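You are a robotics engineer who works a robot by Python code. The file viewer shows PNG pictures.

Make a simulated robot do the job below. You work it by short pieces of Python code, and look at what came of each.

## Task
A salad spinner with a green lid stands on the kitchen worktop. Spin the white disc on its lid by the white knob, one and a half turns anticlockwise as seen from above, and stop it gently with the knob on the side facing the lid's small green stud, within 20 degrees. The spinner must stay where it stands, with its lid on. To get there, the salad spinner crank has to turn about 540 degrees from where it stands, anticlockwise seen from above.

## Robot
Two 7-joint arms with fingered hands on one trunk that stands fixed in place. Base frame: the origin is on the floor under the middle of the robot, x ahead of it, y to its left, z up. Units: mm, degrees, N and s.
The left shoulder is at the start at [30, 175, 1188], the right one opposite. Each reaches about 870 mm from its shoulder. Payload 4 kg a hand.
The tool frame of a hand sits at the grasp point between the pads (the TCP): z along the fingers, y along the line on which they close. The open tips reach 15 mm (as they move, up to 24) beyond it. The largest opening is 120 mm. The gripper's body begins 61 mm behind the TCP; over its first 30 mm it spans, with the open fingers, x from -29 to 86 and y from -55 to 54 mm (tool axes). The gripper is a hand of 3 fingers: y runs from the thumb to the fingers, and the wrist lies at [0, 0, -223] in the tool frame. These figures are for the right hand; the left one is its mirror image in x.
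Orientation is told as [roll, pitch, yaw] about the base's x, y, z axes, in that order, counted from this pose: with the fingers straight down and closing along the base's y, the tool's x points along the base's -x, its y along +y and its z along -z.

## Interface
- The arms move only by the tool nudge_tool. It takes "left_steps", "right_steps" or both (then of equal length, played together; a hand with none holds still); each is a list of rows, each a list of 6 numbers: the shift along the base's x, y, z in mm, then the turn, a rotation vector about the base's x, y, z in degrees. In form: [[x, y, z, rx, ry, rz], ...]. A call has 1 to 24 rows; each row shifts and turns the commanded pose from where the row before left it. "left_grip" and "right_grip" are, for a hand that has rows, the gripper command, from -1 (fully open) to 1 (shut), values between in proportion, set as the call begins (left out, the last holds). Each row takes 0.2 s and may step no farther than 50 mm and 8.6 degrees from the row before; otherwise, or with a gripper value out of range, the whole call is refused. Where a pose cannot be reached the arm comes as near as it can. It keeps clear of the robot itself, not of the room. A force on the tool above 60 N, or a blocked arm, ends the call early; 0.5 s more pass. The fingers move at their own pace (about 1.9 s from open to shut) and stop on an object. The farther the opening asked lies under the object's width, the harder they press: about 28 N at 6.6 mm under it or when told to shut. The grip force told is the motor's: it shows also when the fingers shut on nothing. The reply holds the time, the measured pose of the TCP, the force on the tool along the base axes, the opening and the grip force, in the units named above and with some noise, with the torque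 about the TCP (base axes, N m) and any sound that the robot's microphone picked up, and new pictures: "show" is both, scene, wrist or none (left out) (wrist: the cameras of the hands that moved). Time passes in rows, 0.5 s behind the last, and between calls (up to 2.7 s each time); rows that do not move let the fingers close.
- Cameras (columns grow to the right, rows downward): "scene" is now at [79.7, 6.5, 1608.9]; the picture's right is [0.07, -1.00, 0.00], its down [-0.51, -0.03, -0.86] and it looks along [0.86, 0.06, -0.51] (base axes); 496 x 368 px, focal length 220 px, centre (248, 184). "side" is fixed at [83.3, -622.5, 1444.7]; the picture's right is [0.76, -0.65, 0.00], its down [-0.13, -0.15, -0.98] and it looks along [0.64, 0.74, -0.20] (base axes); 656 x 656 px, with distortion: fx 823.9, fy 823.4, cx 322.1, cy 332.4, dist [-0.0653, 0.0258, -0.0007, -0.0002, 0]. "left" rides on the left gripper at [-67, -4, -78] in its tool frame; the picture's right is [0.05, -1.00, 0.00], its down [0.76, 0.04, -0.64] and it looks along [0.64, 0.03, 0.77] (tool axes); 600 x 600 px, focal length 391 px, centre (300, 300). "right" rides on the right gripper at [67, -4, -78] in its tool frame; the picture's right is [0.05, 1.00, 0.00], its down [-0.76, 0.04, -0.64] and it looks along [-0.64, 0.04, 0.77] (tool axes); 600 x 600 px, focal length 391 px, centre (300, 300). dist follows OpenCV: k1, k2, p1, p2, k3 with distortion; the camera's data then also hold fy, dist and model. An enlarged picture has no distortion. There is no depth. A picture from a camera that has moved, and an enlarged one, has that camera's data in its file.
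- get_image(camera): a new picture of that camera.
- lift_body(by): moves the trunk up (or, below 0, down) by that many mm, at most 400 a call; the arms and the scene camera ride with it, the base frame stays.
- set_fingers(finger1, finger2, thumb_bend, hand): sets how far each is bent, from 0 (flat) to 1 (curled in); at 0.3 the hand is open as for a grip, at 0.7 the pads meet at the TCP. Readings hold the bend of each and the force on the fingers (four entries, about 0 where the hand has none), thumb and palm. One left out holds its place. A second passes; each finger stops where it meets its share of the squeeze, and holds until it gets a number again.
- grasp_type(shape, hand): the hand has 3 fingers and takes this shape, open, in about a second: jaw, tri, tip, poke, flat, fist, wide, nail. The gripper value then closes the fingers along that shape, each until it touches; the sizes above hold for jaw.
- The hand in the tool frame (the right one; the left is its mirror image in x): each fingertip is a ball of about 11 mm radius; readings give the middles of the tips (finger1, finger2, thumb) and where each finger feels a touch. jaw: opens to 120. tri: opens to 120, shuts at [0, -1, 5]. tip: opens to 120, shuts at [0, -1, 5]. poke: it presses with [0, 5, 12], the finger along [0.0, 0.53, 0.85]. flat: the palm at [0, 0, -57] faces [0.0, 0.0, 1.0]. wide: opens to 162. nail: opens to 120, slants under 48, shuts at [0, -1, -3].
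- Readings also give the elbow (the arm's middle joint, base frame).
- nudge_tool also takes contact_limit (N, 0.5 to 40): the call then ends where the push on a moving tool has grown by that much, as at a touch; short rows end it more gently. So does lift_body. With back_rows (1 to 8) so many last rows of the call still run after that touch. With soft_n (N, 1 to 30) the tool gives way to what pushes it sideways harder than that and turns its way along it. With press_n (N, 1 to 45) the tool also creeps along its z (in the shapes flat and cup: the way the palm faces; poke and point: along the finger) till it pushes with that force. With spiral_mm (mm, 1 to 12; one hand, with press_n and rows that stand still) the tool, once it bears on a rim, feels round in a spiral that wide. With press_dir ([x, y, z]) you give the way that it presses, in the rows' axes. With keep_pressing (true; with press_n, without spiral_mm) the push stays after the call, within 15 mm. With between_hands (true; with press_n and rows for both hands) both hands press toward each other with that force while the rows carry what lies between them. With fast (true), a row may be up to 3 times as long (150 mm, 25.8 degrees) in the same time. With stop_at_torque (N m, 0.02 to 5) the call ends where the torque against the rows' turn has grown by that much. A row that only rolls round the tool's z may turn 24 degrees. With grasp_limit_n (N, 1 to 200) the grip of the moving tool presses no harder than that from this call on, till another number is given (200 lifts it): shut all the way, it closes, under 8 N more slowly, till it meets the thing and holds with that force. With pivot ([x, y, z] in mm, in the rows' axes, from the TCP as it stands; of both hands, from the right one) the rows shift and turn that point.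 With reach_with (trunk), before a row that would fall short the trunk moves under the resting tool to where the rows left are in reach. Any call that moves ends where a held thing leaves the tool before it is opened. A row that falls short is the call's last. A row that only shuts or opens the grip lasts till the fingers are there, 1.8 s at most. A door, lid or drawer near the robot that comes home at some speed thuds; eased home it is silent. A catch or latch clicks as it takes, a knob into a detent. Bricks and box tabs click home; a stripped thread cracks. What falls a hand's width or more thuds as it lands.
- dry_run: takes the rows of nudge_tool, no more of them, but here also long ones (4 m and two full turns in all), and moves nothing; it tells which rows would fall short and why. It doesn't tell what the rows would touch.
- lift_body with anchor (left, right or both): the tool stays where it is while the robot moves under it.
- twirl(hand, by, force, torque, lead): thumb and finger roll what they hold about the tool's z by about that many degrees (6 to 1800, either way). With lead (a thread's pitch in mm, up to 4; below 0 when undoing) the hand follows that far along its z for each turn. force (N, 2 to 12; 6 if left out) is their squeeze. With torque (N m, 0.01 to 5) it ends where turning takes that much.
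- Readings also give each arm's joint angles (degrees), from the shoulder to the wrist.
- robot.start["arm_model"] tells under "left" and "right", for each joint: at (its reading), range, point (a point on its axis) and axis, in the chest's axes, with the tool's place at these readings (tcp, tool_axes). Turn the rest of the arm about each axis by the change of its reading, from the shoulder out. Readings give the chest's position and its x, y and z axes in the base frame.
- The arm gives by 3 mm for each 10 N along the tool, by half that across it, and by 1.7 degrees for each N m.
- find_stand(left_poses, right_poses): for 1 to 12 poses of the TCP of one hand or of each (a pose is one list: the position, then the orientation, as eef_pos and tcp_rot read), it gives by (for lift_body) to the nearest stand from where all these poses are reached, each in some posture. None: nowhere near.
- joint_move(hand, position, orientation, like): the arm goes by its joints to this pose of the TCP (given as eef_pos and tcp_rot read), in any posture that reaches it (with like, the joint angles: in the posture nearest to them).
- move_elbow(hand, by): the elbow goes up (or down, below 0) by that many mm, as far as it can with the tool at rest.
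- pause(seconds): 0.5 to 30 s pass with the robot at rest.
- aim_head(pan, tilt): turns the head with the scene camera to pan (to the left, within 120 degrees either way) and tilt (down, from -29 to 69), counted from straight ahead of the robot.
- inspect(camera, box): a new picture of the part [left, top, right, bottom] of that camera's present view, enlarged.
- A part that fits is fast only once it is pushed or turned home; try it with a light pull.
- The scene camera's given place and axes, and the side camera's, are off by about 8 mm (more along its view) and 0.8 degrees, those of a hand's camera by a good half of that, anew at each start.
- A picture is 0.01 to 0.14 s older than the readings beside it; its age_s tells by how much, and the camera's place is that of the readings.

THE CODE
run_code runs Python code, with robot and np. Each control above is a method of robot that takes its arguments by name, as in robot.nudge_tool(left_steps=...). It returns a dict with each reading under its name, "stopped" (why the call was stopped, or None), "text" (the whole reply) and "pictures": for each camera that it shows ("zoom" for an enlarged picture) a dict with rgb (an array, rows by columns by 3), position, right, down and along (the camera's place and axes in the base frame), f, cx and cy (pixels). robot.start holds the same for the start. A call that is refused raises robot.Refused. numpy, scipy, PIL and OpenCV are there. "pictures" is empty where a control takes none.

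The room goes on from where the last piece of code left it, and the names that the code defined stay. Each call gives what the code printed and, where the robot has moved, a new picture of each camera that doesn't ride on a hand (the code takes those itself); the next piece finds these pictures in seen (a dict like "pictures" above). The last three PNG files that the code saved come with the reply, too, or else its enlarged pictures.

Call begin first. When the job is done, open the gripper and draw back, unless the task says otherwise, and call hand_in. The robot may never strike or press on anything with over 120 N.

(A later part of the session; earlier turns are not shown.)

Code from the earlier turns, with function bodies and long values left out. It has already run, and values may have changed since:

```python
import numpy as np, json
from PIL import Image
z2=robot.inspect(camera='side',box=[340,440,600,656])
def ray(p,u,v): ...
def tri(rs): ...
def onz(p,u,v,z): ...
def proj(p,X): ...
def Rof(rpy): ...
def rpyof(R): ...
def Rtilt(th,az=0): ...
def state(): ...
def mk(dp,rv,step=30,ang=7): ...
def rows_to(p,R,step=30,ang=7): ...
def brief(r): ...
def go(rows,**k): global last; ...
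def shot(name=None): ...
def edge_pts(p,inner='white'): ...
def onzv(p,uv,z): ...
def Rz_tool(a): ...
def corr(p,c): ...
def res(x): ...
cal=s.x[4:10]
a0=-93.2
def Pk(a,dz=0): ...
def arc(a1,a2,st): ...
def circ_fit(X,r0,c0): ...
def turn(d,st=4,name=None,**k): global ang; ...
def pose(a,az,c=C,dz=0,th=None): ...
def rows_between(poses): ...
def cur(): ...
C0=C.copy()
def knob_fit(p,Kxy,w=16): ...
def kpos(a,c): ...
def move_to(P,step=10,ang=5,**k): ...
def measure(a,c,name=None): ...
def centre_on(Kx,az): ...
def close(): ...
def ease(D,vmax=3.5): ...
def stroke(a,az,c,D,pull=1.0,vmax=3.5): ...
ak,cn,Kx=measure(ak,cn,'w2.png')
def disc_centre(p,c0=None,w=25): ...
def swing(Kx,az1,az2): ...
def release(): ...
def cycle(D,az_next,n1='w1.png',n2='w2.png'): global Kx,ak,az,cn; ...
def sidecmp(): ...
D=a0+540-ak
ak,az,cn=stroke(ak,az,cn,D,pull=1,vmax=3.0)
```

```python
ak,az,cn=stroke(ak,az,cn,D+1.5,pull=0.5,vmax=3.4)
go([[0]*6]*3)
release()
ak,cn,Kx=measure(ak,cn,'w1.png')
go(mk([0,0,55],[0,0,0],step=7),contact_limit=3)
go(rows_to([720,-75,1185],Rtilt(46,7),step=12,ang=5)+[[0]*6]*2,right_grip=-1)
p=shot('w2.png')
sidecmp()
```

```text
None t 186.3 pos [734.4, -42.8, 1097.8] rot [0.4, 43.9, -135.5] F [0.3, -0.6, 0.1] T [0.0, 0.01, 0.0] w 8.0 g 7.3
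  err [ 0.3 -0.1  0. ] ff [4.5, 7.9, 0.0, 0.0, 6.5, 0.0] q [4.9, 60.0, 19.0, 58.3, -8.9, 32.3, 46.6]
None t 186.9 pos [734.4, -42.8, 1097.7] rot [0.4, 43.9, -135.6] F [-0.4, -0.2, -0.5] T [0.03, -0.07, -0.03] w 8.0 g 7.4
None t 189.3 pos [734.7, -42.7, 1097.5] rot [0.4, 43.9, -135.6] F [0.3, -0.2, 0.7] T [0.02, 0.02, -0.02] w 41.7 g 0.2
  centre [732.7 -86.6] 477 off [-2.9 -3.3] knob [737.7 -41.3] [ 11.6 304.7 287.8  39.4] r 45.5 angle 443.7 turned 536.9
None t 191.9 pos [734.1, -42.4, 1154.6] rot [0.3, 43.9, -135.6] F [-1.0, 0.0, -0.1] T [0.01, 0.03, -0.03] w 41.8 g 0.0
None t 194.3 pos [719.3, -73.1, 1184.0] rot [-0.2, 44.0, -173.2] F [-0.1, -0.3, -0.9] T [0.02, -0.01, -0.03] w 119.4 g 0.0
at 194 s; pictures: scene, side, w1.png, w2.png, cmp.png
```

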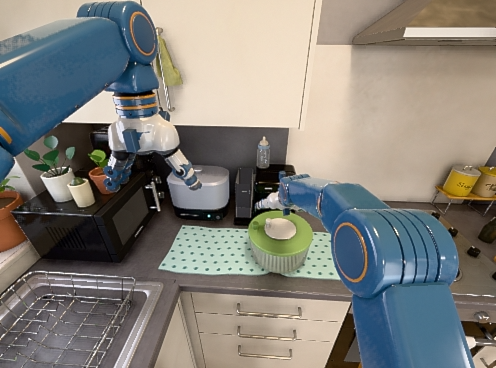

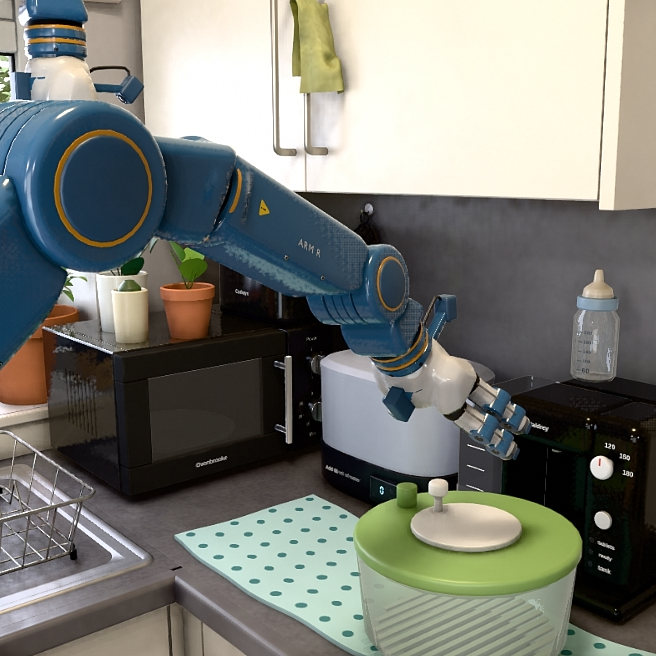

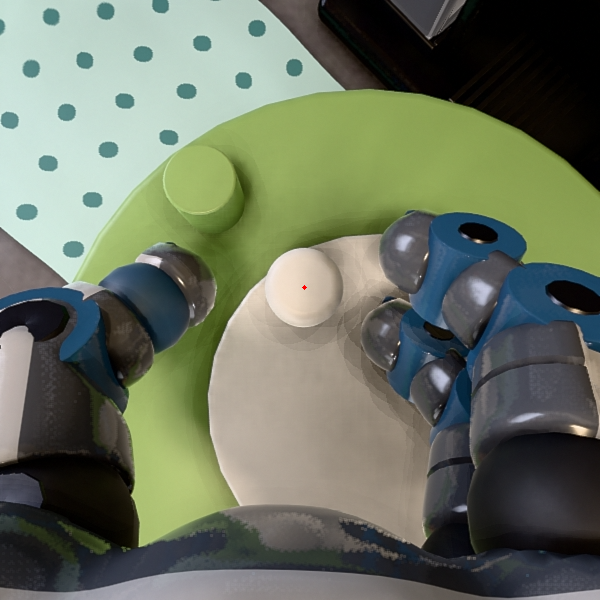

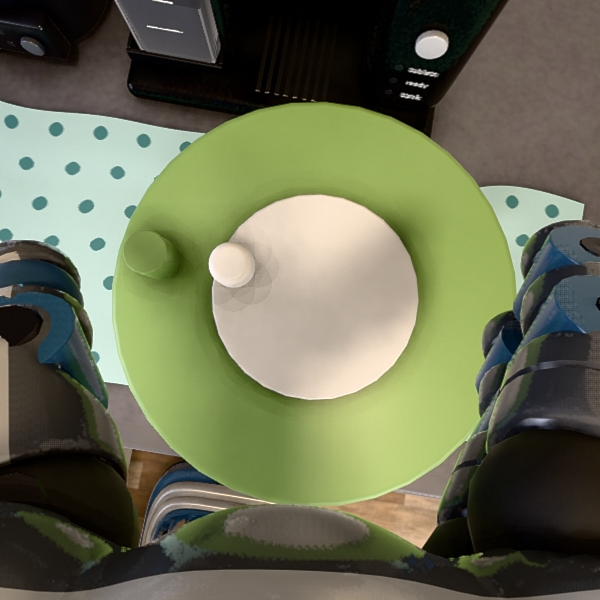

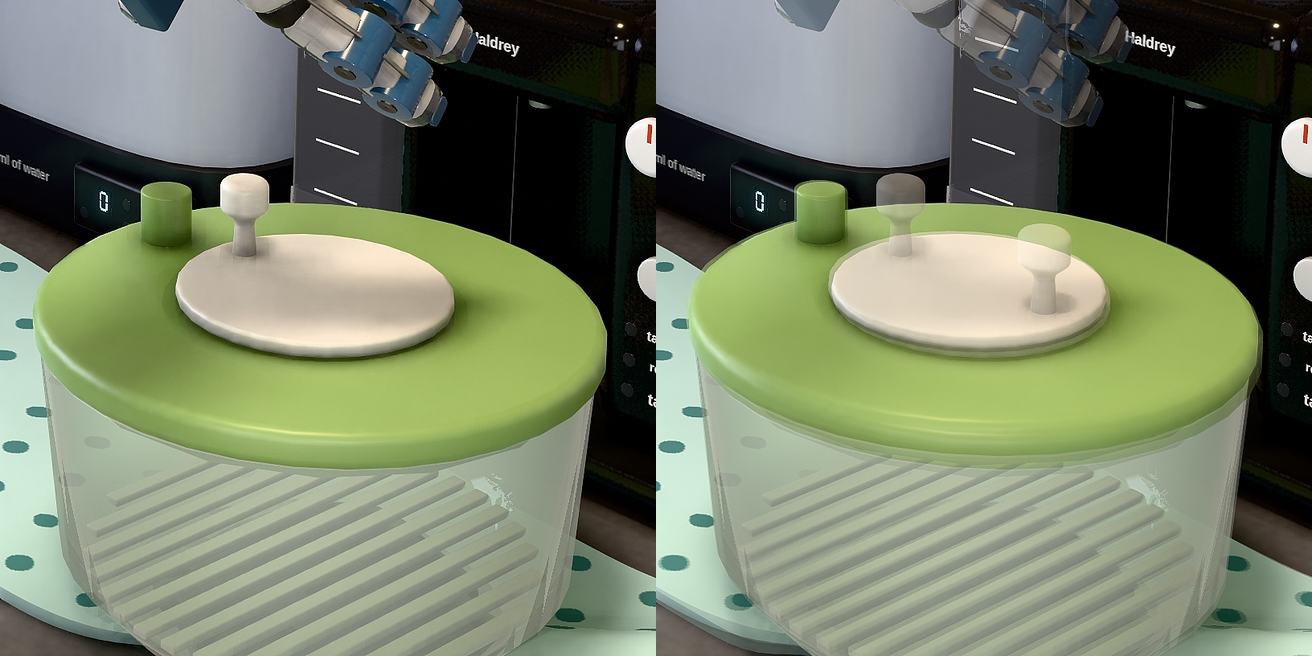

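```python
def final(p):
    q=corr(p,cal);c,n=disc_centre(p,C0,w=12)
    K,b=knob_fit(p,onz(q,232,265,1098)[:2],w=8);S=onz(q,148,255,1083.2)[:2]
    f=lambda X:np.degrees(np.arctan2(*(X-c)[::-1]))
    print('centre off',(c-C0).round(1),'knob angle',round(f(K),1),'stud angle',round(f(S),1),'turned',round(f(K)+360-a0,1),b)
final(p)
last=robot.pause(seconds=4)
final(shot())
go(rows_to([560,-200,1290],Rtilt(46,7),step=20))
z=robot.inspect(camera='scene',box=[235,195,325,285])
Image.fromarray(z['pictures']['zoom']['rgb']).save('sc.png')
sidecmp()
```

```text
centre off [-0.6 -1.8] knob angle 84.9 stud angle 87.4 turned 538.1 [ 12.  232.  266.   22.3]
centre off [-0.7 -1.8] knob angle 84.8 stud angle 87.2 turned 538.0 [ 12.  231.  266.   22.3]
None t 201.2 pos [560.7, -201.3, 1290.0] rot [-0.2, 44.1, -173.2] F [-0.7, -0.4, 1.1] T [-0.01, -0.03, -0.03] w 119.1 g 0.1
at 201 s; pictures: scene, side, sc.png, cmp.png
```

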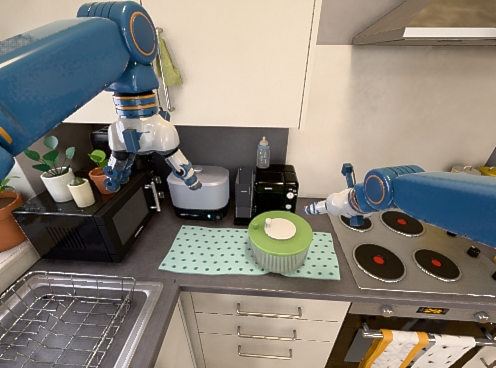

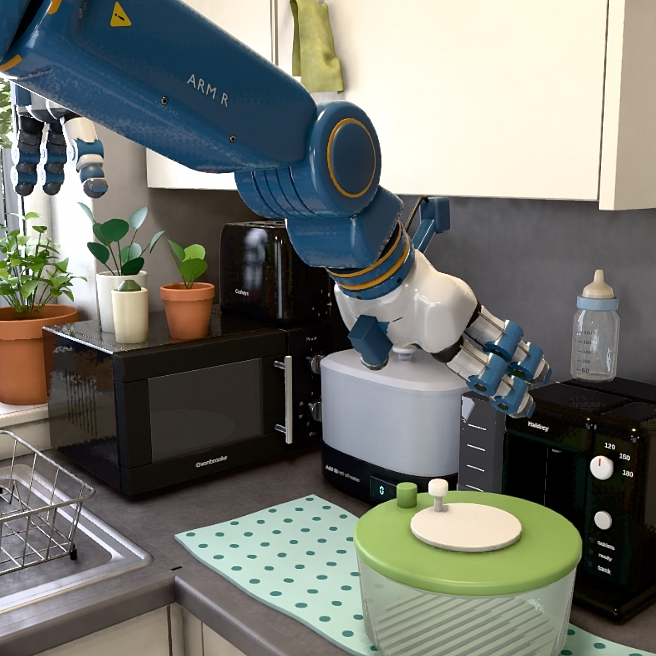

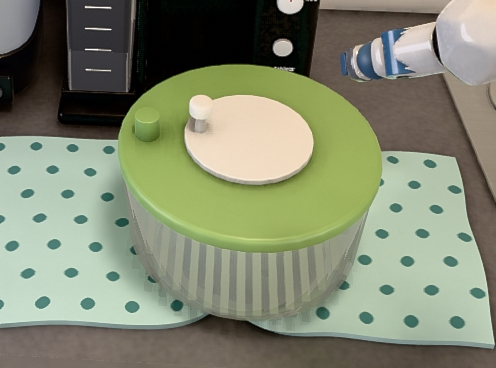

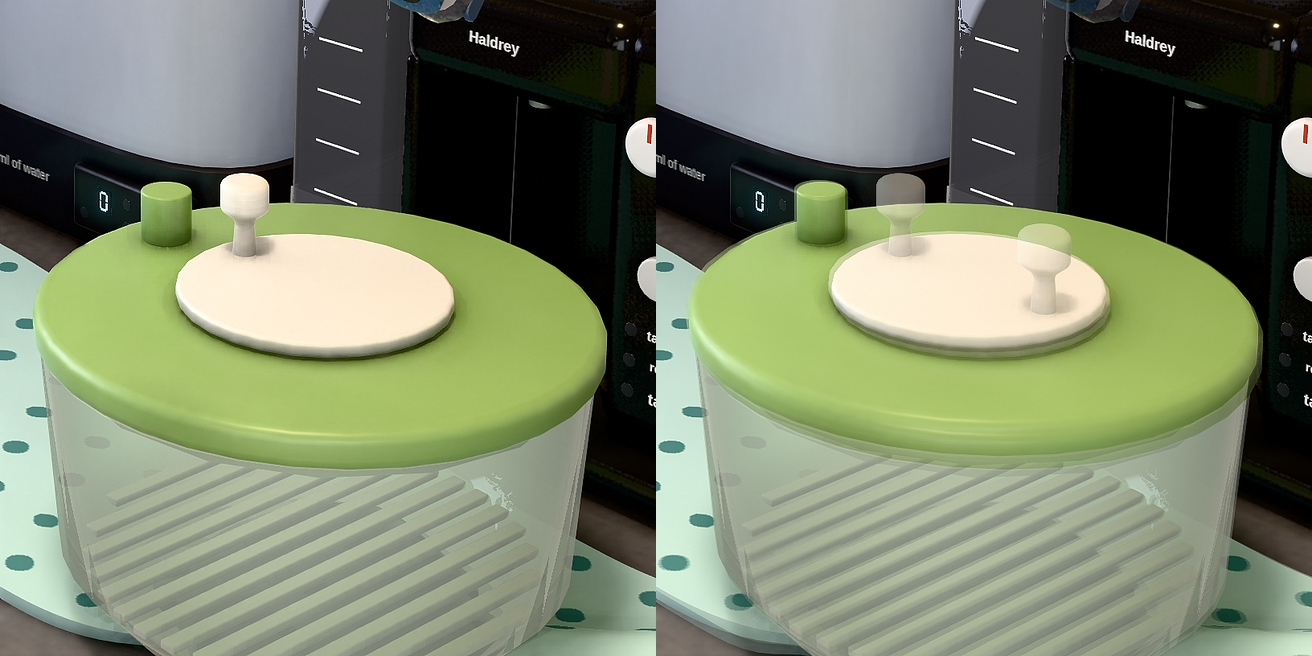

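Request:
hand_in()

```text
Handed in.
```

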